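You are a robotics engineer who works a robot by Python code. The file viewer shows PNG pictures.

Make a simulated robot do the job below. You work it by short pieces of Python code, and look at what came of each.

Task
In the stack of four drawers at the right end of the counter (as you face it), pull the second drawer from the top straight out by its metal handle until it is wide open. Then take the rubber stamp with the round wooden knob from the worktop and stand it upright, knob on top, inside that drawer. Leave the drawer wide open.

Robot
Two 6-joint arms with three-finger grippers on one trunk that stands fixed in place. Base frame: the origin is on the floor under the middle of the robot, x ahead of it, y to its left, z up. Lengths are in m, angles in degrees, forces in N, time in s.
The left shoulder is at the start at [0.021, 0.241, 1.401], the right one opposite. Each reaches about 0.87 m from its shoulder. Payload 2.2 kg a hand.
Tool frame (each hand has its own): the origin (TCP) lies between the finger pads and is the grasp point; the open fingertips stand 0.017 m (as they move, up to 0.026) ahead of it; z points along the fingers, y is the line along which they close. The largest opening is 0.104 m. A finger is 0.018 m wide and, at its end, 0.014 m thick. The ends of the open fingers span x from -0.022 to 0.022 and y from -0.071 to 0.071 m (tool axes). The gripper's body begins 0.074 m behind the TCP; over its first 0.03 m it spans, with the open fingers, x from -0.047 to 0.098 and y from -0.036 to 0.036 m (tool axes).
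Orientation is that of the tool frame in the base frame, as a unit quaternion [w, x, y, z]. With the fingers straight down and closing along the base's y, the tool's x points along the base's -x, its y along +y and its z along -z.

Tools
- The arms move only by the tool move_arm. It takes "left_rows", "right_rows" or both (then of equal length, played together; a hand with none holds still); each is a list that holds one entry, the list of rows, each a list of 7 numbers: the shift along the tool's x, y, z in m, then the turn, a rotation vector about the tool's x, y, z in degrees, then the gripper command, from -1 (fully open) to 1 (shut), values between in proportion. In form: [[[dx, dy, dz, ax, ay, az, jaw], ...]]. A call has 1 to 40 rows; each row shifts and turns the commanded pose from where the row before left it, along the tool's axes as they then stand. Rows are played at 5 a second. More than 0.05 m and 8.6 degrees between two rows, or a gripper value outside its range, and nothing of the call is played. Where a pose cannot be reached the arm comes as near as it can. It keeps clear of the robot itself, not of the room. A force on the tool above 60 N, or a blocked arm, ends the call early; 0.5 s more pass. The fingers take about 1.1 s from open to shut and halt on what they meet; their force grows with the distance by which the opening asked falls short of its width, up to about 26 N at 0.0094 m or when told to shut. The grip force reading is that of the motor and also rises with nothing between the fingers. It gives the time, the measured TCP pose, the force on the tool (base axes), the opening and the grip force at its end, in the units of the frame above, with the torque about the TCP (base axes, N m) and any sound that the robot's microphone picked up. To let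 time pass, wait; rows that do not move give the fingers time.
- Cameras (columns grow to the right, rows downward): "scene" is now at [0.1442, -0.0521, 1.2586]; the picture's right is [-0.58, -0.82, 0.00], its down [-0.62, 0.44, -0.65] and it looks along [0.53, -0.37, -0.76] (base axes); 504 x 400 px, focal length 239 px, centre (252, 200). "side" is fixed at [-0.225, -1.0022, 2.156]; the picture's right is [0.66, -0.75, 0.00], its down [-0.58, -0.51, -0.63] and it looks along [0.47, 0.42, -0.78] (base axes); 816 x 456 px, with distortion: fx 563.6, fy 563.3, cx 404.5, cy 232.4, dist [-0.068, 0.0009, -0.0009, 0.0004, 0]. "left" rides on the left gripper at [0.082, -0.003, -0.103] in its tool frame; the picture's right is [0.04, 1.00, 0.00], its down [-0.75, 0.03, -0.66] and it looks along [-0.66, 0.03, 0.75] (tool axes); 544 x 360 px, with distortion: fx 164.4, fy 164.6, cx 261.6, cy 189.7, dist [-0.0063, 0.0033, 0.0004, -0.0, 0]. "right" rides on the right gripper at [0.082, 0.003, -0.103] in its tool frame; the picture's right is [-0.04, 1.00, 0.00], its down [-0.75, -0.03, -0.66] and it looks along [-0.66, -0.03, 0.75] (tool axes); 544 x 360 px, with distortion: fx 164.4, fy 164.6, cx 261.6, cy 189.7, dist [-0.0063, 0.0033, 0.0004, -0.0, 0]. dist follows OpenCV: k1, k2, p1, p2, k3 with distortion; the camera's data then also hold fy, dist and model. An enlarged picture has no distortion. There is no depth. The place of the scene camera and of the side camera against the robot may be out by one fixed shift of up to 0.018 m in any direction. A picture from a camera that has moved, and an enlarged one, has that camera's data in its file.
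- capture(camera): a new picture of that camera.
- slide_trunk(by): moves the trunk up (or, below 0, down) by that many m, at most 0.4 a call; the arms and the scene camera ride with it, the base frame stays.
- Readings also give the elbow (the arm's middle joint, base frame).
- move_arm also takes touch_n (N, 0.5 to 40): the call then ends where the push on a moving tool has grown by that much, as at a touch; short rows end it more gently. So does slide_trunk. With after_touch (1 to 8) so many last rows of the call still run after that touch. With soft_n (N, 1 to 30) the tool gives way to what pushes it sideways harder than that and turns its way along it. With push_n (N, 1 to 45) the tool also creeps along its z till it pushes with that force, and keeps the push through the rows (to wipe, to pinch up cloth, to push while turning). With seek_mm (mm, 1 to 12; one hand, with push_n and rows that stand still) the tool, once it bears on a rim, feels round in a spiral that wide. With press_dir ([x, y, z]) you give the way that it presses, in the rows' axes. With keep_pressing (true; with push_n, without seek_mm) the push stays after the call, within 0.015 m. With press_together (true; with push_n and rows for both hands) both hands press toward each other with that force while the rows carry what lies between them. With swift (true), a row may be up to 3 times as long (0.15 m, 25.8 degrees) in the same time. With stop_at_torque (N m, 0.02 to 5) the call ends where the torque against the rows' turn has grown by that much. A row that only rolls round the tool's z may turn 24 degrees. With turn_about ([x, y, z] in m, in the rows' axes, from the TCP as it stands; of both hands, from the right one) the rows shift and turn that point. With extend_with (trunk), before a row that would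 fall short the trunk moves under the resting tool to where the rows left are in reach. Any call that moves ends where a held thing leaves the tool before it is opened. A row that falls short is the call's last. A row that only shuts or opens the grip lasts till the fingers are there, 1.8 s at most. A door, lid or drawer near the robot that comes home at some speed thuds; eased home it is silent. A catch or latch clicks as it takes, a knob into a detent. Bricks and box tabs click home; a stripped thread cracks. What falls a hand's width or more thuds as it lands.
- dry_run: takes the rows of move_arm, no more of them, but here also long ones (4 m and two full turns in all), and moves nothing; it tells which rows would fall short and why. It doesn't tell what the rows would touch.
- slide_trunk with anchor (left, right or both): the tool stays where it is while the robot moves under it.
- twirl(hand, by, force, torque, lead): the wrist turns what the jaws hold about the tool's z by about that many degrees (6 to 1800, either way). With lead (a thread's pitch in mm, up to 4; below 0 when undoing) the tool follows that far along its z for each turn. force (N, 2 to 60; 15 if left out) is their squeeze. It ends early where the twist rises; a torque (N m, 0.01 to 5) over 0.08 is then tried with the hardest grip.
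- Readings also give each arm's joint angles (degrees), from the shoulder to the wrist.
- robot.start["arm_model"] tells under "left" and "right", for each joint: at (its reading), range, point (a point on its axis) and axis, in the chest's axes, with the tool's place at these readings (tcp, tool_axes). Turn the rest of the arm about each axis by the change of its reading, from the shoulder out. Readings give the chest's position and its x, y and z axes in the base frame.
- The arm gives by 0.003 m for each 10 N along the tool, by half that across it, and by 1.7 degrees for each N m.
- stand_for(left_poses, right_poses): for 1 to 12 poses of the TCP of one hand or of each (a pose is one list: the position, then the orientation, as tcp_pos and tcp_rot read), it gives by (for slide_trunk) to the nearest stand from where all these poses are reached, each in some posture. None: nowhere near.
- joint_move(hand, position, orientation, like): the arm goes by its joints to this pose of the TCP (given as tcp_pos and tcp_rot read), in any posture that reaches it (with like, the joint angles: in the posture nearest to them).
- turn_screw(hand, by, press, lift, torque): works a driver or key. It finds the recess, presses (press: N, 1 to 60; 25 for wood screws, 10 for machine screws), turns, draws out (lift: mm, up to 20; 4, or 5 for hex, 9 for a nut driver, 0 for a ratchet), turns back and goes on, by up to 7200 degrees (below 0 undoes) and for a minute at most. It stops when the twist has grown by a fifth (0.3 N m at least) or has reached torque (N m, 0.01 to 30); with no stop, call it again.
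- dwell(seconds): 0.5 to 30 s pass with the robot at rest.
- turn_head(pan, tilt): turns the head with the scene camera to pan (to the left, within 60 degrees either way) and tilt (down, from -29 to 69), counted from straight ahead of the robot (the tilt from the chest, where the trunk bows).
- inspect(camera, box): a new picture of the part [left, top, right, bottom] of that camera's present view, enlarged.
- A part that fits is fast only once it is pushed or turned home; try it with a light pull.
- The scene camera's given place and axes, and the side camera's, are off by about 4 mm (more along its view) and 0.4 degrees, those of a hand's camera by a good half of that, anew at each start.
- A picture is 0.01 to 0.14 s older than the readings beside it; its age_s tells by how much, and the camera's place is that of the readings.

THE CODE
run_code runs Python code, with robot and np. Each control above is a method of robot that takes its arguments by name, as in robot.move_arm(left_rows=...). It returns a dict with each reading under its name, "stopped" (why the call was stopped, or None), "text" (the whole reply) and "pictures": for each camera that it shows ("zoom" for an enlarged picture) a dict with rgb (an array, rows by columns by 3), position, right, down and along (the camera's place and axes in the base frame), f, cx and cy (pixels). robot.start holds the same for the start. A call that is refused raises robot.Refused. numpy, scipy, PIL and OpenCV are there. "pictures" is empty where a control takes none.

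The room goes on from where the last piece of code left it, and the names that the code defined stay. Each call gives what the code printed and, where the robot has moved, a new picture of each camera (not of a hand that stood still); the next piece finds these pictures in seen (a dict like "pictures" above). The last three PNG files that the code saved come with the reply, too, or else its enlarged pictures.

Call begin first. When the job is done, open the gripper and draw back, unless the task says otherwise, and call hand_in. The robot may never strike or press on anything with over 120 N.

Request:
begin()

```text
The code runs in /workdir/runs/start0.
time: 0.0
left_tcp_pos: [0.6281, -0.005, 1.2837]
left_tcp_rot: [0.0, 0.0, 1.0, 0.0]
left_contact_force: [0.7, -0.4, 0.1]
left_moment: [-0.01, 0.01, 0.0]
left_grip_width: 0.1039
left_gripper_force: 0.0
left_joint angles: [89.9, -22.0, 0.0, 17.8, -0.1, -107.5, 22.0]
left_elbow: [0.3404, 0.1106, 1.4305]
right_tcp_pos: [0.3493, -0.5011, 1.1048]
right_tcp_rot: [0.0, 0.0, 1.0, 0.0]
right_contact_force: [-0.2, -0.5, -0.1]
right_moment: [0.0, 0.01, -0.02]
right_grip_width: 0.1038
right_gripper_force: 0.1
right_joint angles: [-11.3, 86.2, 0.0, 110.6, 82.3, -80.5, 20.9]
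right_elbow: [0.0448, -0.5843, 1.373]
trunk travel left (down, up): [-0.593, 0.149]
chest position: [0.0011, -0.0001, 1.4006]
chest axes: [[1.0, -0.0002, -0.0054], [0.0002, 1.0, 0.0003], [0.0054, -0.0003, 1.0]]
head pan, tilt: [-35.3, 49.7]
at 0 s; pictures: scene, right, left, side
```

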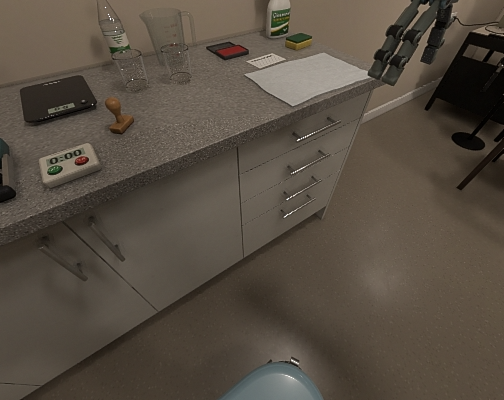

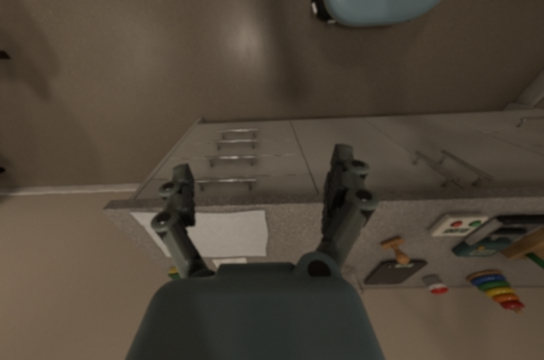

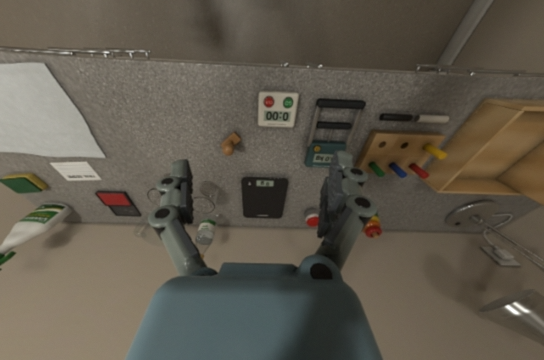

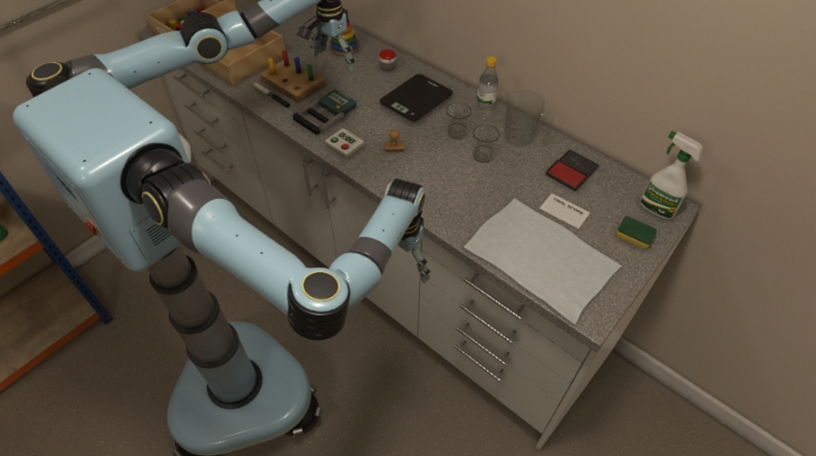

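```python
import json
print(robot.start.keys())
for k,v in robot.start['pictures'].items():
    print(k,{a:(b if a!='rgb' else b.shape) for a,b in v.items()})
print(robot.start['arm_model'])
r=robot.inspect(camera='scene',box=[230,80,380,260])
print(r['text'])
r=robot.inspect(camera='scene',box=[80,80,160,150])
r=robot.inspect(camera='side',box=[400,230,620,440])
```

```text
dict_keys(['stopped', 'text', 'time', 'left_tcp_pos', 'left_tcp_rot', 'left_contact_force', 'left_moment', 'left_grip_width', 'left_gripper_force', 'left_joint angles', 'left_elbow', 'right_tcp_pos', 'right_tcp_rot', 'right_contact_force', 'right_moment', 'right_grip_width', 'right_gripper_force', 'right_joint angles', 'right_elbow', 'trunk travel left (down, up)', 'chest position', 'chest axes', 'head pan, tilt', 'pictures', 'arm_model'])
scene {'position': array([ 0.1442, -0.0521,  1.2586]), 'right': array([-0.5776, -0.8163,  0.    ]), 'down': array([-0.6229,  0.4407, -0.6463]), 'along': array([ 0.5276, -0.3733, -0.7631]), 'f': 239.0, 'cx': 252.0, 'cy': 200.0, 'age_s': 0.075, 'rgb': (400, 504, 3)}
right {'position': array([ 0.2671, -0.4975,  1.2078]), 'right': array([4.040e-02, 9.992e-01, 6.000e-04]), 'down': array([ 0.7544, -0.0309,  0.6556]), 'along': array([ 0.6551, -0.026 , -0.7551]), 'f': 164.4, 'cx': 261.6, 'cy': 189.7, 'fy': 164.6, 'dist': array([-0.0063,  0.0033,  0.0004, -0.    ,  0.    ]), 'model': 'radial', 'age_s': 0.089, 'rgb': (360, 544, 3)}
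left {'position': array([ 0.5457, -0.0091,  1.3861]), 'right': array([-3.920e-02,  9.992e-01,  7.000e-04]), 'down': array([0.7546, 0.0291, 0.6556]), 'along': array([ 0.655 ,  0.0262, -0.7551]), 'f': 164.4, 'cx': 261.6, 'cy': 189.7, 'fy': 164.6, 'dist': array([-0.0063,  0.0033,  0.0004, -0.    ,  0.    ]), 'model': 'radial', 'age_s': 0.088, 'rgb': (360, 544, 3)}
side {'position': array([-0.225 , -1.0022,  2.156 ]), 'right': array([ 0.662 , -0.7495,  0.    ]), 'down': array([-0.5818, -0.5139, -0.6304]), 'along': array([ 0.4724,  0.4173, -0.7763]), 'f': 563.6, 'cx': 404.5, 'cy': 232.4, 'fy': 563.3, 'dist': array([-0.068 ,  0.0009, -0.0009,  0.0004,  0.    ]), 'model': 'radial', 'age_s': 0.091, 'rgb': (456, 816, 3)}
{'left': {'at': [89.94, -22.04, 0.0, 17.84, -0.13, -107.51, 22.02], 'range': [[-66.0, 170.0], [-23.0, 147.0], [0.0, 0.0], [2.0, 144.0], [-164.0, 164.0], [-115.0, 115.0], [-172.0, 172.0]], 'point': [[0.0194, 0.1706, 0.0002], [0.0194, 0.2415, 0.0002], [0.1149, 0.2029, 0.0001], [0.3376, 0.1128, 0.0304], [0.4357, 0.0731, 0.0325], [0.6258, -0.0038, 0.0984], [0.6261, -0.0039, 0.0434]], 'axis': [[0.0, -1.0, 0.0003], [0.0007, 0.0003, 1.0], [0.0, 0.0, 0.0], [-0.3752, -0.9269, 0.0005], [-0.8826, 0.3571, -0.3059], [-0.3746, -0.9272, -0.0016], [-0.0055, 0.0005, 1.0]], 'slides': [False, False, False, False, False, False, False], 'tcp': [0.627, -0.0039, -0.1138], 'tool_axes': [[-1.0, -0.0005, -0.0055], [-0.0005, 1.0, -0.0005], [0.0055, -0.0005, -1.0]]}, 'right': {'at': [-11.27, 86.19, 0.0, 110.64, 82.35, -80.53, 20.89], 'range': [[-66.0, 170.0], [-23.0, 147.0], [0.0, 0.0], [2.0, 144.0], [-164.0, 164.0], [-115.0, 115.0], [-172.0, 172.0]], 'point': [[0.0194, -0.1699, 0.0003], [0.0194, -0.2408, 0.0003], [0.0181, -0.3436, -0.0064], [0.0448, -0.5833, -0.0279], [0.1485, -0.576, -0.048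], [0.3472, -0.5003, -0.0824], [0.3475, -0.5003, -0.1374]], 'axis': [[0.0, -1.0, 0.0003], [-0.9808, 0.0001, 0.195], [0.0, 0.0, 0.0], [0.1946, -0.0662, 0.9787], [0.9224, 0.3518, -0.1596], [0.3566, -0.9342, 0.002], [0.0055, 0.0, -1.0]], 'slides': [False, False, False, False, False, False, False], 'tcp': [0.3484, -0.5003, -0.2946], 'tool_axes': [[-1.0, 0.0, -0.0055], [0.0, 1.0, 0.0], [0.0055, 0.0, -1.0]]}}
2.22 times; it has an f, cx and cy of its own
at 0 s; pictures: 002_zoom.png, 003_zoom.png, 004_zoom.png
```

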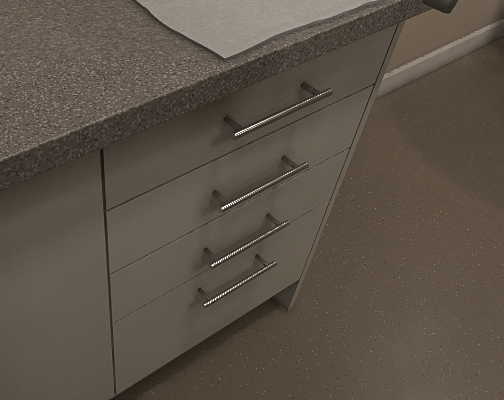

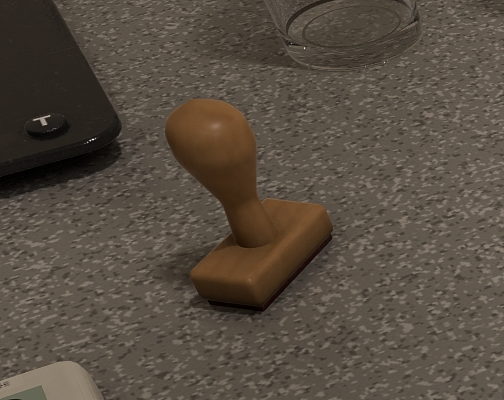

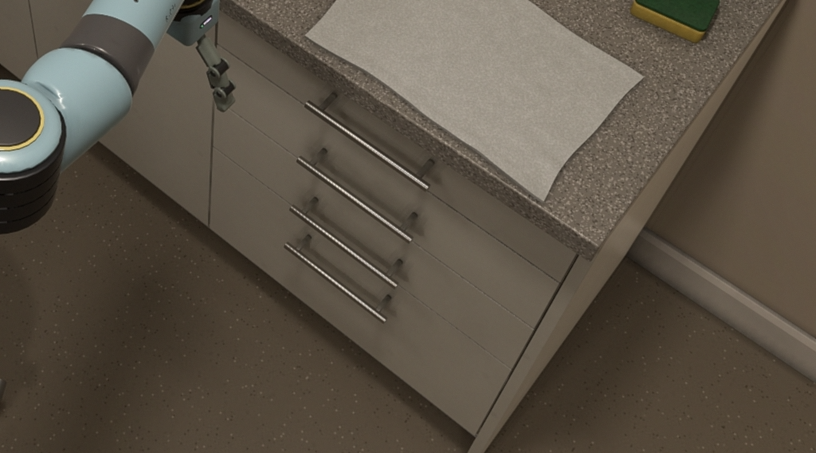

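```python
import cv2
from PIL import Image
from scipy.spatial.transform import Rotation as R
np.set_printoptions(precision=4,suppress=True)
def ray(p,u,v):
    fx=p['f']; fy=p.get('fy',fx)
    if 'dist' in p and p['dist'] is not None:
        K=np.array([[fx,0,p['cx']],[0,fy,p['cy']],[0,0,1.]])
        x,y=cv2.undistortPoints(np.array([[[u,v]]],float),K,np.array(p['dist'],float))[0,0]
    else:
        x=(u-p['cx'])/fx; y=(v-p['cy'])/fy
    d=np.array(p['along'])+x*np.array(p['right'])+y*np.array(p['down'])
    return np.array(p['position']),d/np.linalg.norm(d)
def proj(p,X):
    d=np.array(X)-p['position']; c=np.array([d@p['right'],d@p['down'],d@p['along']])
    fx=p['f']; fy=p.get('fy',fx)
    K=np.array([[fx,0,p['cx']],[0,fy,p['cy']],[0,0,1.]])
    dist=np.array(p.get('dist',np.zeros(5)),float)
    return cv2.projectPoints(c[None],np.zeros(3),np.zeros(3),K,dist)[0][0,0]
def tri(*obs):
    A=np.zeros((3,3));b=np.zeros(3);rs=[]
    for p,u,v in obs:
        o,d=ray(p,u,v);M=np.eye(3)-np.outer(d,d);A+=M;b+=M@o;rs.append((o,M))
    X=np.linalg.solve(A,b)
    return X,np.array([np.linalg.norm(M@(X-o)) for o,M in rs])
def onp(p,u,v,ax,val):
    o,d=ray(p,u,v);return o+d*(val-o[ax])/d[ax]
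def zoom(cam,box):
    return robot.inspect(camera=cam,box=box)['pictures']['zoom']
S0=robot.start['pictures']
zs=zoom('scene',[230,80,380,260])
zd=zoom('side',[400,230,620,440])
zr=zoom('right',[180,110,300,210])
print({a:b for a,b in zs.items() if a!='rgb'})
print({a:b for a,b in zd.items() if a!='rgb'})
print({a:b for a,b in zr.items() if a!='rgb'})
```

```text
{'position': array([ 0.1442, -0.0521,  1.2586]), 'right': array([-0.5776, -0.8163,  0.    ]), 'down': array([-0.6229,  0.4407, -0.6463]), 'along': array([ 0.5276, -0.3733, -0.7631]), 'f': 531.0, 'cx': 134.2, 'cy': 266.7, 'age_s': 0.075}
{'position': array([-0.225 , -1.0022,  2.156 ]), 'right': array([ 0.662 , -0.7495,  0.    ]), 'down': array([-0.5818, -0.5139, -0.6304]), 'along': array([ 0.4724,  0.4173, -0.7763]), 'f': 1188.9, 'cx': 180.8, 'cy': 5.0, 'age_s': 0.091}
{'position': array([ 0.2671, -0.4975,  1.2078]), 'right': array([0.0404, 0.9992, 0.0006]), 'down': array([ 0.7544, -0.0309,  0.6556]), 'along': array([ 0.6551, -0.026 , -0.7551]), 'f': 588.1, 'cx': 349.5, 'cy': 285.6, 'age_s': 0.089}
at 0 s; pictures: 005_zoom.png, 006_zoom.png, 007_zoom.png
```

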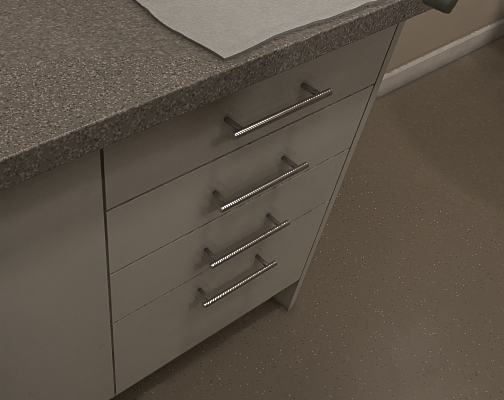

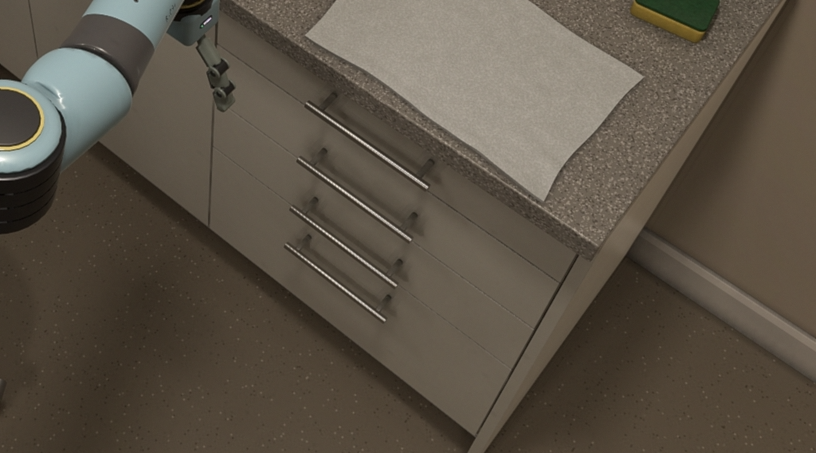

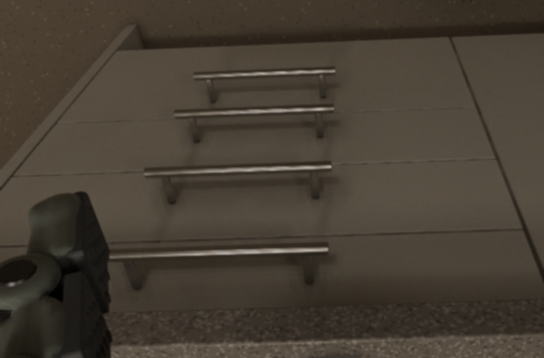

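```python
H={'1L':((235,135),(306,103),(328,250)),'1R':((331,91),(428,188),None),
'2L':((221,209),(298,158),(331,166)),'2R':((308,164),(411,240),(145,173)),
'3L':((211,266),(291,207),(334,108)),'3R':((289,222),(396,286),(174,114)),
'4L':((204,306),(286,244),(335,71)),'4R':((276,262),(385,320),(193,76))}
for k,v in H.items():
    obs=[(p,*q) for p,q in zip((zs,zd,zr),v) if q]
    print(k,*tri(*obs), tri(*obs[:2])[0], tri(obs[0],obs[-1])[0])
print('seam12L',tri((zs,107,210),(zr,523,230)))
print('seam23L',tri((zs,110,273),(zr,496,158)))
print('seam34L',tri((zs,113,322),(zr,476,108),(zd,213,145)))
print('seam12R',tri((zs,374,85),(zd,560,283)))
print('seam23R',tri((zs,350,148),(zd,534,331)))
print('post 2L',tri((zs,216,193),(zr,315,197),(zd,323,151)))
print('post 2R',tri((zs,284,158),(zr,172,201),(zd,414,215)))
print('paper corner',tri((zs,224,57),(zd,306,36)))
za=zoom('scene',[80,80,160,150]); zb=zoom('side',[360,110,430,170]); zc=zoom('left',[200,115,270,175])
```

```text
1L [ 0.5712 -0.5255  0.813 ] [0.0028 0.0049 0.0028] [ 0.5716 -0.524   0.8138] [ 0.5718 -0.528   0.8088]
1R [ 0.5717 -0.7226  0.812 ] [0.0037 0.0037] [ 0.5717 -0.7226  0.812 ] [ 0.5717 -0.7226  0.812 ]
2L [ 0.5721 -0.5251  0.6705] [0.0024 0.0049 0.0039] [ 0.5727 -0.5231  0.6713] [ 0.5744 -0.5288  0.663 ]
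2R [ 0.5708 -0.7217  0.671 ] [0.0032 0.0041 0.0009] [ 0.5712 -0.7218  0.6712] [ 0.5691 -0.722   0.6699]
3L [ 0.5723 -0.525   0.5289] [0.0023 0.004  0.0035] [ 0.5728 -0.5232  0.5296] [ 0.5747 -0.5285  0.5205]
3R [ 0.571  -0.7218  0.529 ] [0.0027 0.0033 0.0018] [ 0.5715 -0.7209  0.5286] [ 0.5727 -0.7258  0.5223]
4L [ 0.5733 -0.5253  0.4064] [0.0031 0.0043 0.004 ] [ 0.5734 -0.523   0.4072] [ 0.5769 -0.5298  0.3939]
4R [ 0.5712 -0.7216  0.4099] [0.0026 0.0034 0.0028] [ 0.572  -0.7203  0.4093] [ 0.5739 -0.727   0.3998]
seam12L (array([ 0.6154, -0.3389,  0.7323]), array([0.0013, 0.0013]))
seam23L (array([ 0.6149, -0.3388,  0.5906]), array([0.0025, 0.0025]))
seam34L (array([ 0.6115, -0.3367,  0.4615]), array([0.0016, 0.0059, 0.0053]))
seam12R (array([ 0.6112, -0.9137,  0.7373]), array([0.0041, 0.0041]))
seam23R (array([ 0.6099, -0.9142,  0.5958]), array([0.0023, 0.0023]))
post 2L (array([ 0.6073, -0.5447,  0.6695]), array([0.0031, 0.0032, 0.0041]))
post 2R (array([ 0.6077, -0.7024,  0.6685]), array([0.0025, 0.0013, 0.0038]))
paper corner (array([ 0.5885, -0.5   ,  0.9277]), array([0.0026, 0.0026]))
at 0 s; pictures: 008_zoom.png, 009_zoom.png, 010_zoom.png
```

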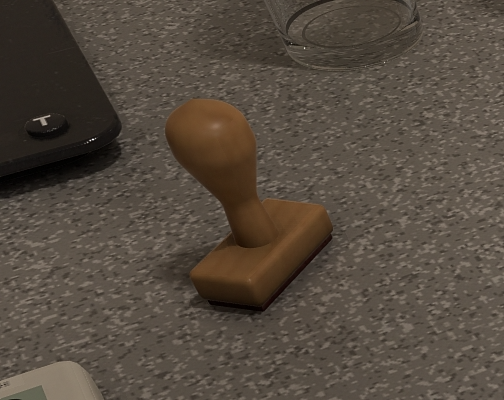

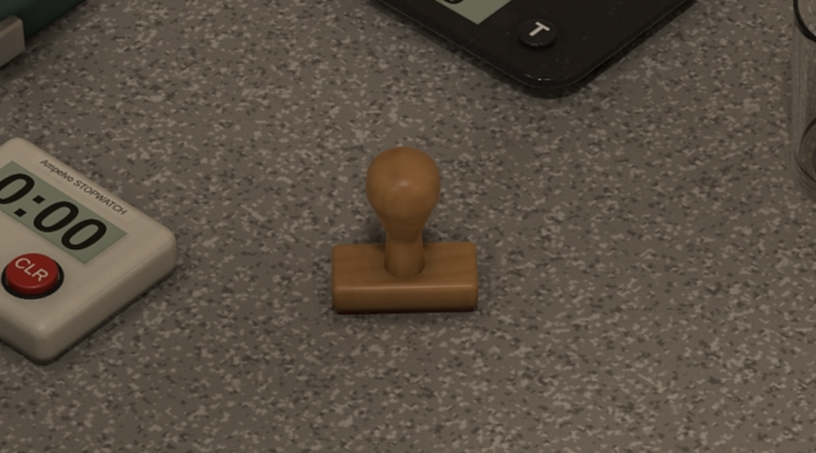

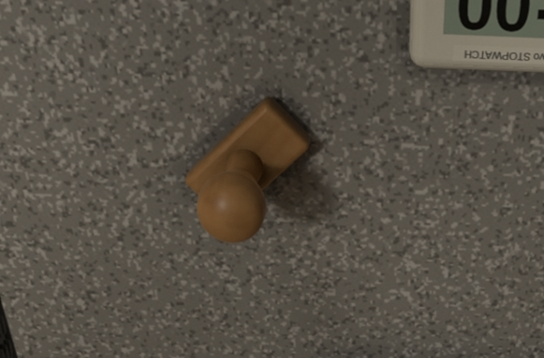

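```python
print('knob',tri((za,210,141),(zb,403,184),(zc,231,207)))
print('knob',tri((za,210,141),(zb,403,184)),tri((za,210,141),(zc,231,207)),tri((zb,403,184),(zc,231,207)))
print('neckbase',tri((za,257,235),(zb,404,264),(zc,245,166)))
print('front-left bottom',tri((za,265,310),(zb,335,314)))
print('front-right bottom',tri((za,332,238),(zb,476,312)))
print('front-left top',tri((za,253,281),(zb,335,288),(zc,270,103)))
print('front-right top',tri((za,325,208),(zb,475,286),(zc,188,182)))
print('back-left top',tri((za,193,273),(zb,335,246),(zc,309,145)))
def Q(xa,ya,za_):
    q=R.from_matrix(np.array([xa,ya,za_],float).T).as_quat();return [q[3],q[0],q[1],q[2]]
def pose_handle(pitch,camup=True):
    # fingers along +x pitched down, closing in vertical plane
    c,s=np.cos(np.radians(pitch)),np.sin(np.radians(pitch))
    z=np.array([c,0,-s]); x=np.array([0,1.,0]) if camup else np.array([0,-1.,0])
    return Q(x,np.cross(z,x),z)
for pitch in (0,15,30,45):
  for cu in (True,False):
    q=pose_handle(pitch,cu)
    ps=[[x,-0.623,0.67]+q for x in (0.571,0.45,0.3,0.2,0.15)]
    try:
        print(pitch,cu,robot.stand_for(right_poses=ps)['text'])
    except Exception as e: print(pitch,cu,e)
```

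```text
knob (array([ 0.7582, -0.0906,  0.9833]), array([0.0036, 0.0047, 0.0014]))
knob (array([ 0.7604, -0.0902,  0.9826]), array([0.0041, 0.0041])) (array([ 0.7587, -0.0918,  0.9794]), array([0.0007, 0.0007])) (array([ 0.7567, -0.0903,  0.9882]), array([0.0024, 0.0024]))
neckbase (array([ 0.7579, -0.091 ,  0.9405]), array([0.0037, 0.004 , 0.0011]))
front-left bottom (array([ 0.7276, -0.0795,  0.9256]), array([0.0042, 0.0042]))
front-right bottom (array([ 0.7711, -0.1207,  0.9225]), array([0.0037, 0.0037]))
front-left top (array([ 0.7278, -0.0785,  0.9388]), array([0.0051, 0.0049, 0.0025]))
front-right top (array([ 0.7691, -0.1211,  0.9376]), array([0.0047, 0.0047, 0.0019]))
back-left top (array([ 0.7473, -0.0606,  0.939 ]), array([0.0043, 0.0045, 0.0019]))
0 True by: None
0 False by: None
15 True by: None
15 False by: None
30 True by: None
30 False by: None
45 True by: None
45 False by: None
at 0 s; pictures: scene, side
```

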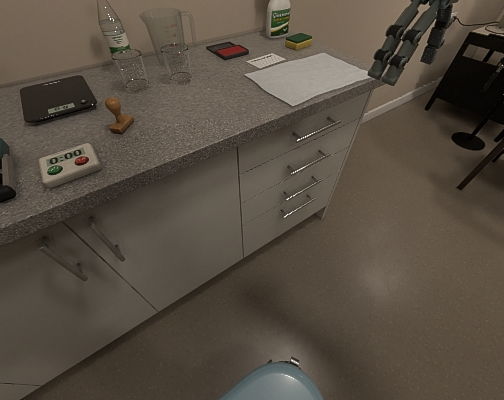

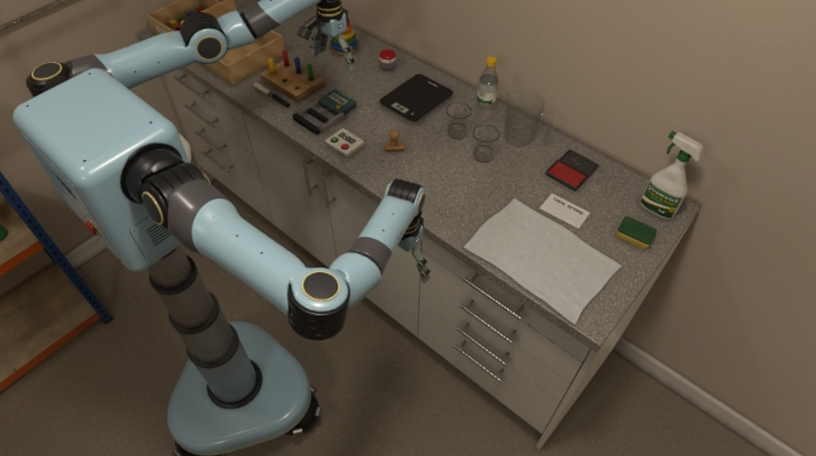

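```python
from scipy.optimize import least_squares
AM=robot.start['arm_model']
def fk(hand,q,chest=None,axes=None,pts=False):
    m=AM[hand];Rt=np.eye(3);t=np.zeros(3);P=[]
    for i in range(7):
        a=np.array(m['axis'][i],float);p=np.array(m['point'][i])
        P.append(Rt@p+t)
        if np.linalg.norm(a)<.5: continue
        Ri=R.from_rotvec(a/np.linalg.norm(a)*np.radians(q[i]-m['at'][i])).as_matrix()
        t=t+Rt@(p-Ri@p);Rt=Rt@Ri
    pos=Rt@np.array(m['tcp'])+t;rot=Rt@np.array(m['tool_axes']).T
    if chest is not None:
        A=np.eye(3) if axes is None else np.array(axes).T
        pos=A@pos+chest;rot=A@rot;P=[A@p+chest for p in P]
    return (pos,rot,P) if pts else (pos,rot)
def Rq(q): return R.from_quat([q[1],q[2],q[3],q[0]]).as_matrix()
def qR(M):
    q=R.from_matrix(M).as_quat();return [float(q[3]),float(q[0]),float(q[1]),float(q[2])]
idx=[0,1,3,4,5,6]
def ik(hand,pos,rot,chest,axes=None,q0=None):
    m=AM[hand];rg=np.array(m['range'])[idx]
    def f(x):
        q=np.zeros(7);q[idx]=x;p,r=fk(hand,q,chest,axes)
        return np.r_[p-pos,0.2*R.from_matrix(r@rot.T).as_rotvec()]
    x0=np.clip(np.array(q0)[idx],rg[:,0]+.01,rg[:,1]-.01)
    s=least_squares(f,x0,bounds=(rg[:,0],rg[:,1]),x_scale=50,max_nfev=60)
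    q=np.zeros(7);q[idx]=s.x;return q,np.linalg.norm(s.fun)
def ikall(hand,pos,rot,chest,axes=None,n=20):
    rng=np.random.default_rng(0);rg=np.array(AM[hand]['range']);out=[]
    for i in range(n):
        q,e=ik(hand,pos,rot,chest,axes,rng.uniform(rg[:,0],rg[:,1]))
        if e<.002 and not any(np.abs(q-o).max()<3 for o in out): out.append(q)
    return out
print(fk('right',robot.start['right_joint angles'],np.array(robot.start['chest position']),robot.start['chest axes']))
for pitch in (0,20,45):
  for cu in (True,False):
    q=pose_handle(pitch,cu);res=[]
    for x in (0.571,0.45,0.35,0.25,0.15):
        r=robot.stand_for(right_poses=[[x,-0.623,0.67]+q]);res.append(r.get('by'))
    print(pitch,cu,res)
print(r.keys())
```

```text
(array([ 0.3479, -0.5008,  1.1038]), array([[-1.    ,  0.0009,  0.0003],
       [ 0.0009,  1.    , -0.0006],
       [-0.0003, -0.0006, -1.    ]]))
0 True [-0.4, -0.4, -0.3, -0.3, -0.3]
0 False [-0.4, -0.4, -0.3, -0.3, -0.3]
20 True [-0.4, -0.3, -0.3, -0.2, -0.2]
20 False [-0.4, -0.3, -0.3, -0.2, -0.2]
45 True [-0.4, -0.3, -0.2, -0.2, -0.2]
45 False [-0.4, -0.3, -0.2, -0.2, -0.2]
dict_keys(['stopped', 'text', 'by', 'pictures'])
at 0 s; pictures: scene, side
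```

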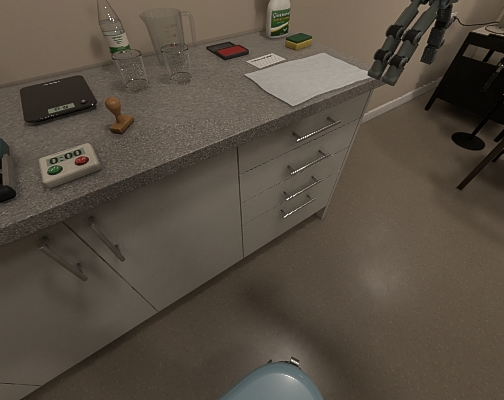

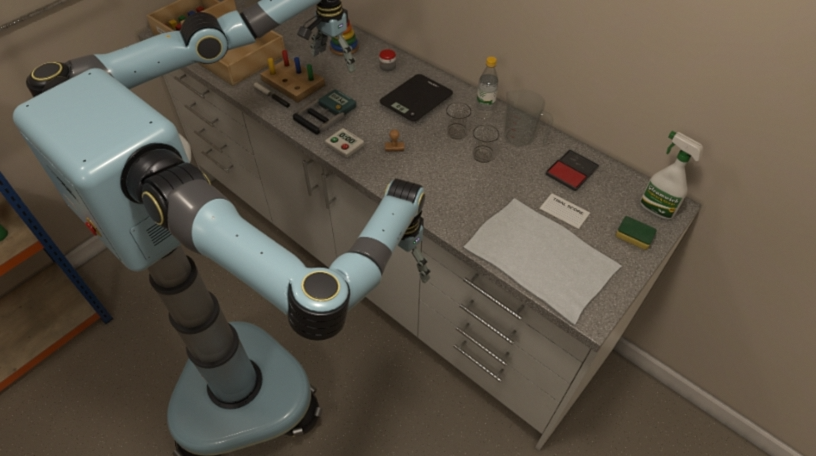

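```python
import time
t0=time.time()
for dz in (-0.35,-0.4,-0.45):
  ch=np.array([0.001,0,1.4006+dz])
  for pitch in (0,20,35):
    for cu in (True,False):
      rot=Rq(pose_handle(pitch,cu))
      sols=ikall('right',np.array([0.571,-0.623,0.67]),rot,ch,n=6)
      for q in sols:
        qq=q;xm=0.571
        for x in np.arange(0.55,0.1,-0.025):
            q2,e=ik('right',np.array([x,-0.623,0.67]),rot,ch,q0=qq)
            if e>0.002: break
            qq=q2;xm=x
        print(dz,pitch,cu,np.round(q[idx]),'-> x',round(xm,3),np.round(qq[idx]))
print(time.time()-t0)
```

```text
-0.35 0 True [ 16.  40.  43. -17.  36. 143.] -> x 0.225 [-64.  66.  82.  62.  68.  98.]
-0.35 0 False [ 16.  40.  43. 163. -36. 143.] -> x 0.571 [ 16.  40.  43. 163. -36. 143.]
-0.35 0 False [ 16.  40.  43. -17.  36. -37.] -> x 0.225 [-64.  66.  82.  62.  68. -82.]
-0.35 20 True [ 11.  46.  59. 110. -23.  20.] -> x 0.475 [-17.  60.  77. 164. -11. -15.]
-0.35 20 True [  11.   46.   59.  -70.   23. -160.] -> x 0.5 [  -9.   56.   74.  -43.   13. -172.]
-0.35 20 False [  11.   46.   59.  110.  -23. -160.] -> x 0.5 [  -9.   56.   74.  137.  -13. -172.]
-0.35 20 False [ 11.  46.  59. -70.  23.  20.] -> x 0.375 [-63.  90.  88.  88.  44. -88.]
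-0.35 35 True [  15.   48.   62. -106.   36. -126.] -> x 0.45 [ -26.   72.   85.  -76.    9. -122.]
-0.35 35 True [ 15.  48.  63.  74. -36.  55.] -> x 0.45 [-26.  72.  85. 104.  -9.  58.]
-0.35 35 False [  15.   48.   63.   74.  -36. -126.] -> x 0.45 [ -26.   72.   85.  104.   -9. -122.]
-0.35 35 False [  15.   48.   62. -106.   36.   54.] -> x 0.425 [-44.  86.  88.  76.   9. -80.]
-0.4 0 True [  9.  45.  57. -15.  27. 148.] -> x 0.35 [-60.  81.  88.  79.  61.  93.]
-0.4 0 False [  9.  45.  57. -15.  27. -32.] -> x 0.35 [-60.  81.  88.  79.  61. -87.]
-0.4 0 False [ 10.  45.  57. 164. -27. 149.] -> x 0.571 [ 10.  45.  57. 164. -27. 149.]
-0.4 20 True [  7.  52.  69.  99. -22.  39.] -> x 0.5 [-16.  66.  82. 149.  -8.   7.]
-0.4 20 True [   8.   52.   69.  -81.   22. -141.] -> x 0.5 [ -16.   66.   82.  -33.    8. -172.]
-0.4 20 False [   8.   52.   69.   99.  -22. -141.] -> x 0.5 [ -16.   66.   82.  147.   -8. -172.]
-0.4 20 False [  8.  52.  69. -81.  22.  39.] -> x 0.45 [-48.  90.  88.  87.  28. -87.]
-0.4 35 True [  13.   53.   70. -108.   39. -116.] -> x 0.475 [ -28.   82.   88.  -81.    7. -108.]
-0.4 35 False [  13.   53.   70.   72.  -39. -116.] -> x 0.475 [ -28.   82.   88.   99.   -7. -108.]
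-0.4 35 False [  13.   53.   70. -108.   39.   64.] -> x 0.475 [-28.  82.  88. -81.   7.  72.]
-0.45 0 True [  5.  51.  68. -12.  20. 152.] -> x 0.45 [-39.  78.  87.  74.  39.  95.]
-0.45 0 False [  5.  51.  68. -12.  20. -28.] -> x 0.45 [-39.  77.  87.  74.  39. -85.]
-0.45 20 True [  5.  58.  76.  90. -21.  55.] -> x 0.525 [-12.  70.  84. 114.  -8.  45.]
-0.45 20 True [   5.   58.   76.  -89.   21. -126.] -> x 0.525 [ -12.   70.   84.  -66.    8. -135.]
-0.45 20 False [   5.   58.   76.   90.  -21. -125.] -> x 0.525 [ -12.   70.   84.  114.   -8. -135.]
-0.45 20 False [  5.  58.  75. -89.  21.  54.] -> x 0.5 [-29.  83.  88.  70.   9. -77.]
-0.45 35 True [  13.   58.   75. -109.   42. -109.] -> x 0.5 [ -28.   90.   88.  -78.    8. -103.]
-0.45 35 True [-59. 122.  75.  87.  20. 128.] -> x 0.525 [-47. 109.  84.  81.  11. 118.]
-0.45 35 False [  13.   58.   75.   71.  -42. -109.] -> x 0.5 [ -28.   90.   88.  102.   -8. -102.]
-0.45 35 False [  13.   58.   75. -109.   42.   71.] -> x 0.5 [-28.  90.  88. -77.   8.  77.]
19.092291831970215
at 0 s; pictures: none, as the robot has not moved
```

```python
from scipy.spatial.transform import Slerp
state=dict(robot.start)
jaw={'left':-1.,'right':-1.}
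def upd(r):
    for k,v in r.items():
        if k not in('pictures',): state[k]=v
    return r
def cur(h): return np.array(state[h+'_tcp_pos']),Rq(state[h+'_tcp_rot'])
def mkrows(h,wps,step=0.03,astep=6,j=None):
    p,M=cur(h);rows=[];j=jaw[h] if j is None else j
    for (p1,M1) in wps:
        p1=p if p1 is None else np.array(p1,float);M1=M if M1 is None else M1
        rv=R.from_matrix(M.T@M1).as_rotvec()
        n=int(max(1,np.ceil(np.linalg.norm(p1-p)/step),np.ceil(np.degrees(np.linalg.norm(rv))/astep)))
        dp=(p1-p)/n
        for i in range(n):
            rows.append([float(a) for a in np.r_[M.T@dp,np.degrees(rv/n),j]])
            M=M@R.from_rotvec(rv/n).as_matrix()
        p=p1
    return rows
def rep(h,r=None):
    s=state
    print('t',s['time'],'stopped',s.get('stopped'),'| pos',s[h+'_tcp_pos'],'rot',s[h+'_tcp_rot'],'F',s[h+'_contact_force'],'M',s[h+'_moment'],'w',s[h+'_grip_width'],'gf',s[h+'_gripper_force'],'q',s[h+'_joint angles'],'elbow',s[h+'_elbow'],'chest',s['chest position'])
def go(h,wps,step=0.03,astep=6,j=None,hold=0,**kw):
    rows=mkrows(h,wps,step,astep,j)
    if j is not None: jaw[h]=j
    rows+= [[0,0,0,0,0,0,jaw[h]]]*hold
    r=upd(robot.move_arm(**{h+'_rows':[rows]},**kw));rep(h);return r
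def dry(h,wps,step=0.03,astep=6):
    r=robot.dry_run(**{h+'_rows':[mkrows(h,wps,step,astep)]});print(r['text']);return r
print('shelf foot',onp(S0['side'],107,320,2,0), 'base',onp(S0['side'],318,400,2,0.05))
dry('left',[([0.35,0.25,1.25],None)])
```

```text
shelf foot [-0.1703  0.8178  0.    ] base [ 0.2009 -0.1753  0.05  ]
left hand would fall short: row 1, 2, 3, 4, 5, 6, 7, 8, 9, 10, 11, 12, 13 (row 1: the arm would meet the robot's body; short by 0.024 m and 0.0 degrees; no clear posture reaches the last pose from here; it does with the tool turned by [-21.0, -21.0, 0.0] degrees about the base axes; with extend_with the robot looks for a place from which the rows are in reach)
at 0 s; pictures: scene, side
```

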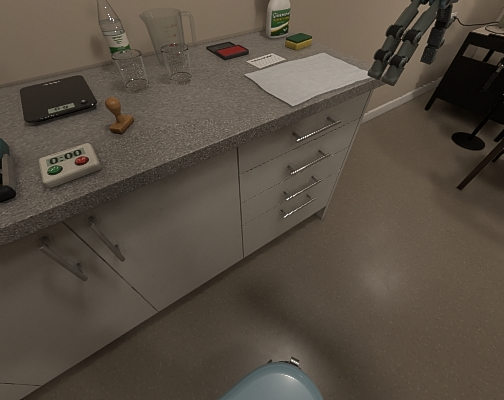

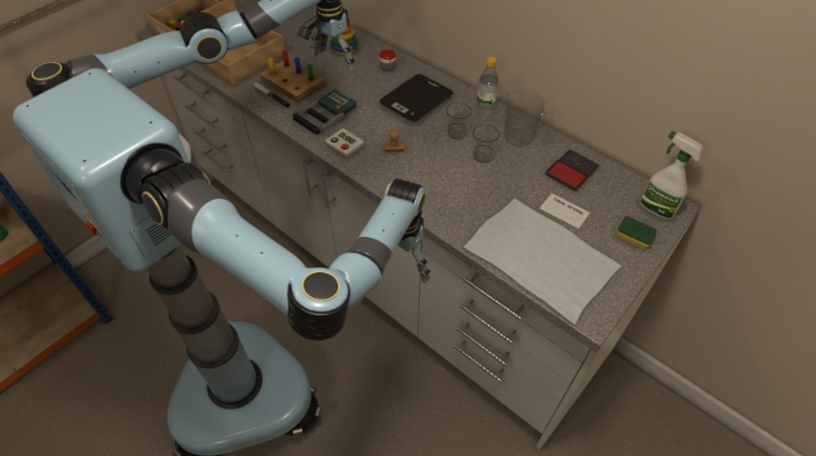

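```python
print('lamp base',onp(S0['left'],470,215,2,0.92),'box corner',onp(S0['left'],482,100,2,1.03),onp(S0['left'],425,180,2,1.03))
print('lamp head ray',ray(S0['left'],520,312))
dry('left',[([0.58,0.2,1.28],None),([0.45,0.35,1.25],None),([0.35,0.45,1.18],None)])
dry('left',[([0.55,0.3,1.28],None),([0.35,0.5,1.15],None)])
```

```text
lamp base [1.0597 0.9171 0.92  ] box corner [0.6069 0.4229 1.03  ] [0.802 0.449 1.03 ]
lamp head ray (array([ 0.5457, -0.0091,  1.3861]), array([ 0.5771,  0.8051, -0.1372]))
left hand would fall short: row 1, 2, 3, 4, 5, 6, 7, 8, 9, 10, 11, 12, 13, 14, 15, 16, 17, 18, 19, 20, 21 (row 1: joint 5 at its end (1 is at the shoulder); short by 0.006 m and 0.0 degrees; another posture of the arm reaches the last pose; with extend_with the robot looks for a place from which the rows are in reach)
left hand would fall short: row 1, 2, 3, 4, 5, 6, 7, 8, 9, 10, 11, 12, 13, 14, 15, 16, 17, 18, 19, 20, 21, 22 (row 1: joint 5 at its end (1 is at the shoulder); short by 0.009 m and 0.0 degrees; the last pose is in reach with the trunk moved by 0.05 m; with extend_with the robot looks for a place from which the rows are in reach)
at 0 s; pictures: scene, side
```

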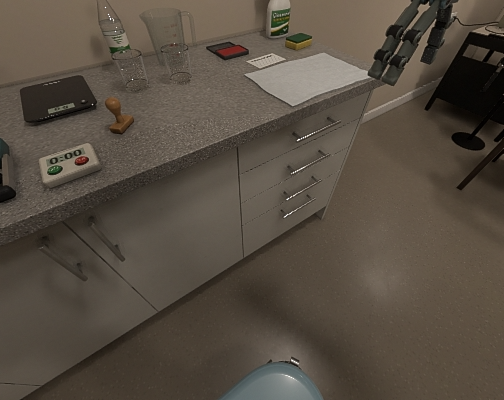

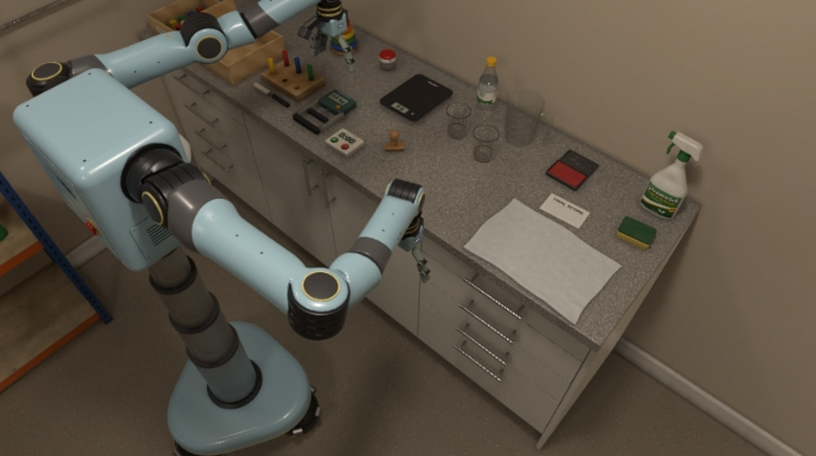

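```python
ch=np.array(state['chest position']);ax=state['chest axes']
Rdown=Rq([0,0,1,0])
def jpath(h,q0,q1,n=11):
    for t in np.linspace(0,1,n):
        p,M,P=fk(h,np.array(q0)*(1-t)+np.array(q1)*t,np.array(state['chest position']),state['chest axes'],True)
        print(round(t,2),'tcp',p.round(3),'z',M[:,2].round(2),'wrist',P[5].round(3),'elbow',P[3].round(3))
sols=ikall('left',np.array([0.349,0.50,1.105]),Rdown,ch,ax,n=12)
for s in sols: print(s.round(1))
ql,e=ik('left',np.array([0.349,0.50,1.105]),Rdown,ch,ax,q0=[-11.3,86.2,0,110.6,-82.3,-80.5,-20.9]);print(ql,e)
jpath('left',state['left_joint angles'],ql)
```

```text
[  -9.1   83.7    0.   110.6  -99.3   83.4 -159.4]
[ -9.2  83.7   0.  110.6  80.8 -83.3  20.6]
[ -18.8   96.3    0.   110.6  -91.1   69.9 -158.1]
[ -9.1875  83.7261   0.     110.5966  80.7957 -83.3255  20.6201] 6.503361349599379e-10
0.0 tcp [ 0.627 -0.004  1.283] z [-0. -0. -1.] wrist [ 0.628 -0.004  1.495] elbow [0.339 0.113 1.429]
0.1 tcp [0.663 0.078 1.225] z [-0.   -0.17 -0.99] wrist [0.663 0.115 1.434] elbow [0.357 0.173 1.371]
0.2 tcp [0.676 0.174 1.166] z [ 0.05 -0.28 -0.96] wrist [0.666 0.232 1.37 ] elbow [0.353 0.236 1.311]
0.3 tcp [0.665 0.275 1.114] z [ 0.12 -0.31 -0.94] wrist [0.639 0.34  1.315] elbow [0.328 0.299 1.257]
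0.4 tcp [0.632 0.372 1.078] z [ 0.2  -0.29 -0.94] wrist [0.591 0.432 1.277] elbow [0.287 0.36  1.217]
0.5 tcp [0.586 0.455 1.062] z [ 0.25 -0.22 -0.94] wrist [0.533 0.502 1.261] elbow [0.233 0.418 1.195]
0.6 tcp [0.535 0.516 1.063] z [ 0.28 -0.15 -0.95] wrist [0.476 0.547 1.265] elbow [0.176 0.469 1.194]
0.7 tcp [0.486 0.549 1.077] z [ 0.27 -0.08 -0.96] wrist [0.428 0.567 1.28 ] elbow [0.122 0.512 1.213]
0.8 tcp [0.441 0.555 1.093] z [ 0.23 -0.04 -0.97] wrist [0.393 0.563 1.299] elbow [0.079 0.546 1.251]
0.9 tcp [0.398 0.536 1.103] z [ 0.14 -0.01 -0.99] wrist [0.368 0.539 1.313] elbow [0.052 0.57  1.302]
1.0 tcp [0.349 0.5   1.105] z [-0. -0. -1.] wrist [0.349 0.5   1.317] elbow [0.044 0.583 1.359]
at 0 s; pictures: none, as the robot has not moved
```

```python
r=upd(robot.slide_trunk(by=0.14));rep('left');print(state['chest axes'])
zt=state['right_tcp_pos'][2]
r=upd(robot.joint_move(hand='left',position=[0.349,0.50,zt],orientation=[0,0,1,0],like=[float(a) for a in ql]));print(r['text'])
```

```text
t 2.2 stopped None | pos [0.6294, -0.0054, 1.4225] rot [0.0, 0.0, 1.0, 0.0] F [1.3, 0.9, -0.2] M [-0.01, 0.0, 0.01] w 0.1039 gf 0.1 q [92.6, -21.9, 0.0, 12.0, 1.0, -104.4, 22.1] elbow [0.3377, 0.1128, 1.587] chest [0.0001, -0.0016, 1.5409]
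[[1.0, 0.0, -0.0002], [0.0, 1.0, 0.0005], [0.0002, -0.0005, 1.0]]
time: 6.5
left_tcp_pos: [0.3494, 0.5005, 1.2421]
left_tcp_rot: [-0.001, 0.001, 1.0, 0.0]
left_contact_force: [0.3, 0.5, 0.0]
left_moment: [-0.03, 0.0, 0.03]
left_grip_width: 0.1039
left_gripper_force: 0.0
left_joint angles: [-7.6, 80.9, 0.0, 110.3, 78.8, -86.1, 19.9]
left_elbow: [0.0443, 0.5804, 1.4839]
right_tcp_pos: [0.348, -0.5, 1.2447]
right_tcp_rot: [0.0, 0.0, 1.0, 0.0]
right_contact_force: [0.7, 0.4, 0.7]
right_moment: [-0.01, 0.01, -0.01]
right_grip_width: 0.1038
right_gripper_force: 0.0
right_joint angles: [-8.5, 82.2, 0.0, 110.3, 79.8, -84.7, 20.2]
right_elbow: [0.0446, -0.581, 1.4902]
trunk travel left (down, up): [-0.733, 0.009]
chest position: [0.0011, 0.0002, 1.5408]
chest axes: [[1.0, 0.0, 0.0002], [0.0, 1.0, 0.0], [-0.0002, 0.0, 1.0]]
head pan, tilt: [-35.3, 49.7]
at 6 s; pictures: scene, right, left, side
```

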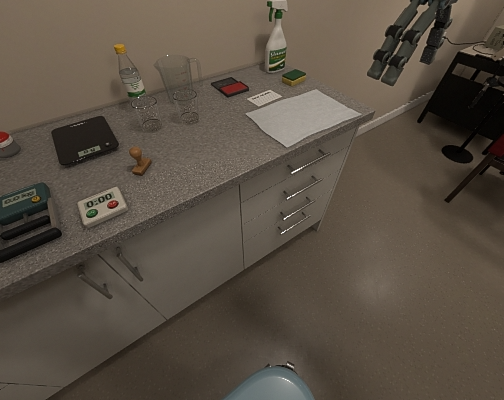

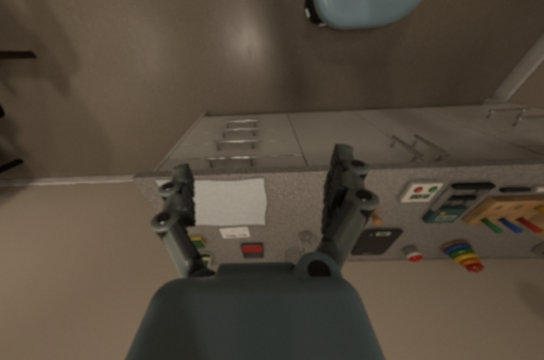

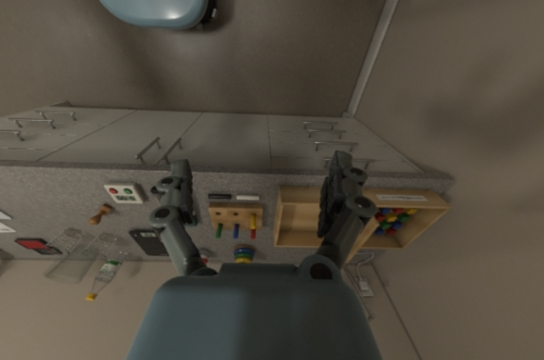

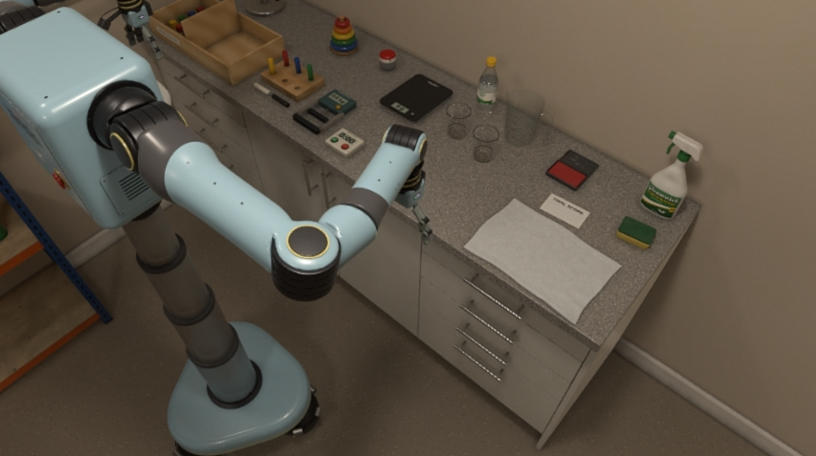

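```python
ch=np.array(state['chest position']);ax=state['chest axes']
for cu in (True,False):
    Rh=Rq(pose_handle(0,cu))
    for zc_ in (1.07,1.085):
        qq=[16,40,0,43,-17,36,143 if cu else -37]
        print('cu',cu,'chest',zc_)
        for x in (0.58,0.5,0.43,0.35,0.25,0.2,0.15,0.1):
            qq,e=ik('right',np.array([x,-0.623,0.67]),Rh,np.array([0.001,0,zc_]),q0=qq);print(x,qq.round(0),round(e,4))
Rh=Rq(pose_handle(0,False))
qr,e=ik('right',np.array([0.43,-0.623,0.67+ch[2]-1.07]),Rh,ch,ax,q0=[-10,50,0,60,20,36,-60]);print(qr,e)
jpath('right',state['right_joint angles'],qr)
```

```text
cu True chest 1.07
0.58 [ 23.  37.   0.  30. -20.  43. 140.] 0.0
0.5 [ -1.  44.   0.  55.   1.  36. 133.] 0.0
0.43 [-17.  50.   0.  66.  22.  38. 121.] 0.0
0.35 [-35.  56.   0.  73.  41.  46. 109.] 0.0
0.25 [-54.  60.   0.  77.  53.  61. 103.] 0.0
0.2 [-61.  59.   0.  77.  54.  68. 102.] 0.0
0.15 [-65.  58.   0.  75.  53.  74. 103.] 0.0
0.1 [-66.  53.   0.  70.  48.  80. 106.] 0.0049
cu True chest 1.085
0.58 [ 32.  35.   0.  13. -23.  52. 136.] 0.0
0.5 [  2.  42.   0.  50.  -2.  39. 134.] 0.0
0.43 [-15.  47.   0.  62.  17.  39. 123.] 0.0
0.35 [-32.  53.   0.  70.  35.  46. 112.] 0.0
0.25 [-49.  56.   0.  74.  47.  59. 106.] 0.0
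0.2 [-56.  56.   0.  74.  49.  66. 105.] 0.0
0.15 [-61.  54.   0.  72.  48.  72. 105.] 0.0
0.1 [-64.  52.   0.  69.  46.  78. 107.] 0.0
cu False chest 1.07
0.58 [ 23.  37.   0.  30. -20.  43. -40.] 0.0
0.5 [ -1.  44.   0.  55.   1.  36. -47.] 0.0
0.43 [-17.  50.   0.  66.  22.  38. -59.] 0.0
0.35 [-35.  56.   0.  73.  41.  46. -71.] 0.0
0.25 [-54.  60.   0.  77.  53.  61. -77.] 0.0
0.2 [-61.  59.   0.  77.  54.  68. -78.] 0.0
0.15 [-65.  58.   0.  75.  53.  74. -77.] 0.0
0.1 [-66.  53.   0.  70.  48.  80. -74.] 0.0049
cu False chest 1.085
0.58 [ 32.  35.   0.  13. -23.  52. -44.] 0.0
0.5 [  2.  42.   0.  50.  -2.  39. -46.] 0.0
0.43 [-15.  47.   0.  62.  17.  39. -57.] 0.0
0.35 [-32.  53.   0.  70.  35.  46. -68.] 0.0
0.25 [-49.  56.   0.  74.  47.  59. -74.] 0.0
0.2 [-56.  56.   0.  74.  49.  66. -75.] 0.0
0.15 [-61.  54.   0.  72.  48.  72. -75.] 0.0
0.1 [-64.  52.   0.  69.  46.  78. -73.] 0.0
[-17.196   49.6763   0.      65.6891  21.633   37.5968 -59.0405] 1.9516877183216677e-14
0.0 tcp [ 0.35  -0.5    1.244] z [ 0.  0. -1.] wrist [ 0.35  -0.5    1.456] elbow [ 0.044 -0.581  1.491]
0.1 tcp [ 0.394 -0.52   1.224] z [ 0.21  0.01 -0.98] wrist [ 0.351 -0.521  1.431] elbow [ 0.04  -0.578  1.471]
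0.2 tcp [ 0.432 -0.544  1.209] z [ 0.39 -0.01 -0.92] wrist [ 0.348 -0.542  1.404] elbow [ 0.035 -0.573  1.452]
0.3 tcp [ 0.461 -0.571  1.199] z [ 0.56 -0.05 -0.83] wrist [ 0.343 -0.56   1.375] elbow [ 0.03  -0.568  1.434]
0.4 tcp [ 0.481 -0.598  1.192] z [ 0.69 -0.1  -0.72] wrist [ 0.335 -0.577  1.344] elbow [ 0.025 -0.561  1.416]
0.5 tcp [ 0.492 -0.62   1.186] z [ 0.8  -0.13 -0.59] wrist [ 0.323 -0.592  1.312] elbow [ 0.019 -0.554  1.398]
0.6 tcp [ 0.494 -0.638  1.181] z [ 0.88 -0.16 -0.46] wrist [ 0.308 -0.604  1.278] elbow [ 0.013 -0.546  1.381]
0.7 tcp [ 0.488 -0.647  1.175] z [ 0.93 -0.16 -0.33] wrist [ 0.29  -0.614  1.244] elbow [ 0.006 -0.536  1.365]
0.8 tcp [ 0.475 -0.648  1.166] z [ 0.97 -0.13 -0.2 ] wrist [ 0.269 -0.62   1.209] elbow [-0.001 -0.526  1.349]
0.9 tcp [ 0.455 -0.64   1.155] z [ 0.99 -0.08 -0.09] wrist [ 0.245 -0.623  1.175] elbow [-0.008 -0.515  1.334]
1.0 tcp [ 0.43  -0.623  1.141] z [1. 0. 0.] wrist [ 0.218 -0.623  1.141] elbow [-0.016 -0.502  1.32 ]
at 6 s; pictures: none, as the robot has not moved
```

```python
r=upd(robot.joint_move(hand='right',position=[0.43,-0.623,1.138],orientation=qR(Rh),like=[float(a) for a in qr]));rep('right')
r=upd(robot.slide_trunk(by=-0.25));rep('right');print(state['chest axes'])
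r=upd(robot.slide_trunk(by=-0.215));rep('right');rep('left');print(state['chest axes'])
```

```text
t 9.5 stopped None | pos [0.4301, -0.6223, 1.1374] rot [-0.499, 0.501, -0.5, 0.5] F [-0.1, -0.1, 0.5] M [-0.01, -0.01, -0.03] w 0.1038 gf 0.0 q [-16.6, 49.1, 0.0, 65.0, 20.6, 37.8, -58.7] elbow [-0.0166, -0.5013, 1.3158] chest [0.001, 0.0002, 1.5408]
t 13.1 stopped None | pos [0.4299, -0.6231, 0.8881] rot [0.499, -0.501, 0.501, -0.499] F [0.1, 0.1, 0.2] M [0.03, -0.03, 0.04] w 0.1038 gf 0.1 q [-17.1, 50.1, 0.0, 66.5, 23.2, 37.9, -60.1] elbow [-0.0152, -0.5067, 1.0715] chest [0.0069, -0.0002, 1.2902]
[[0.9997, 0.0, -0.0244], [0.0, 1.0, 0.0], [0.0244, 0.0, 0.9997]]
t 16.1 stopped None | pos [0.4303, -0.6213, 0.6741] rot [0.499, -0.501, 0.501, -0.499] F [-0.4, 0.2, -0.4] M [0.0, 0.01, 0.04] w 0.1038 gf 0.0 q [-17.2, 52.5, 0.0, 69.8, 31.4, 40.7, -65.2] elbow [-0.0054, -0.5167, 0.8762] chest [0.0372, -0.0002, 1.0766]
t 16.1 stopped None | pos [0.3451, 0.4989, 0.7378] rot [-0.061, 0.001, 0.998, 0.001] F [0.3, -0.8, 0.1] M [-0.04, -0.02, 0.01] w 0.1039 gf 0.2 q [-12.5, 88.5, 0.0, 111.2, 83.4, -77.8, 21.6] elbow [0.0847, 0.5845, 1.0555] chest [0.0372, -0.0002, 1.0766]
[[0.9897, 0.0, -0.1435], [0.0, 1.0, -0.0003], [0.1435, 0.0003, 0.9897]]
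at 16 s; pictures: scene, right, left, side
```

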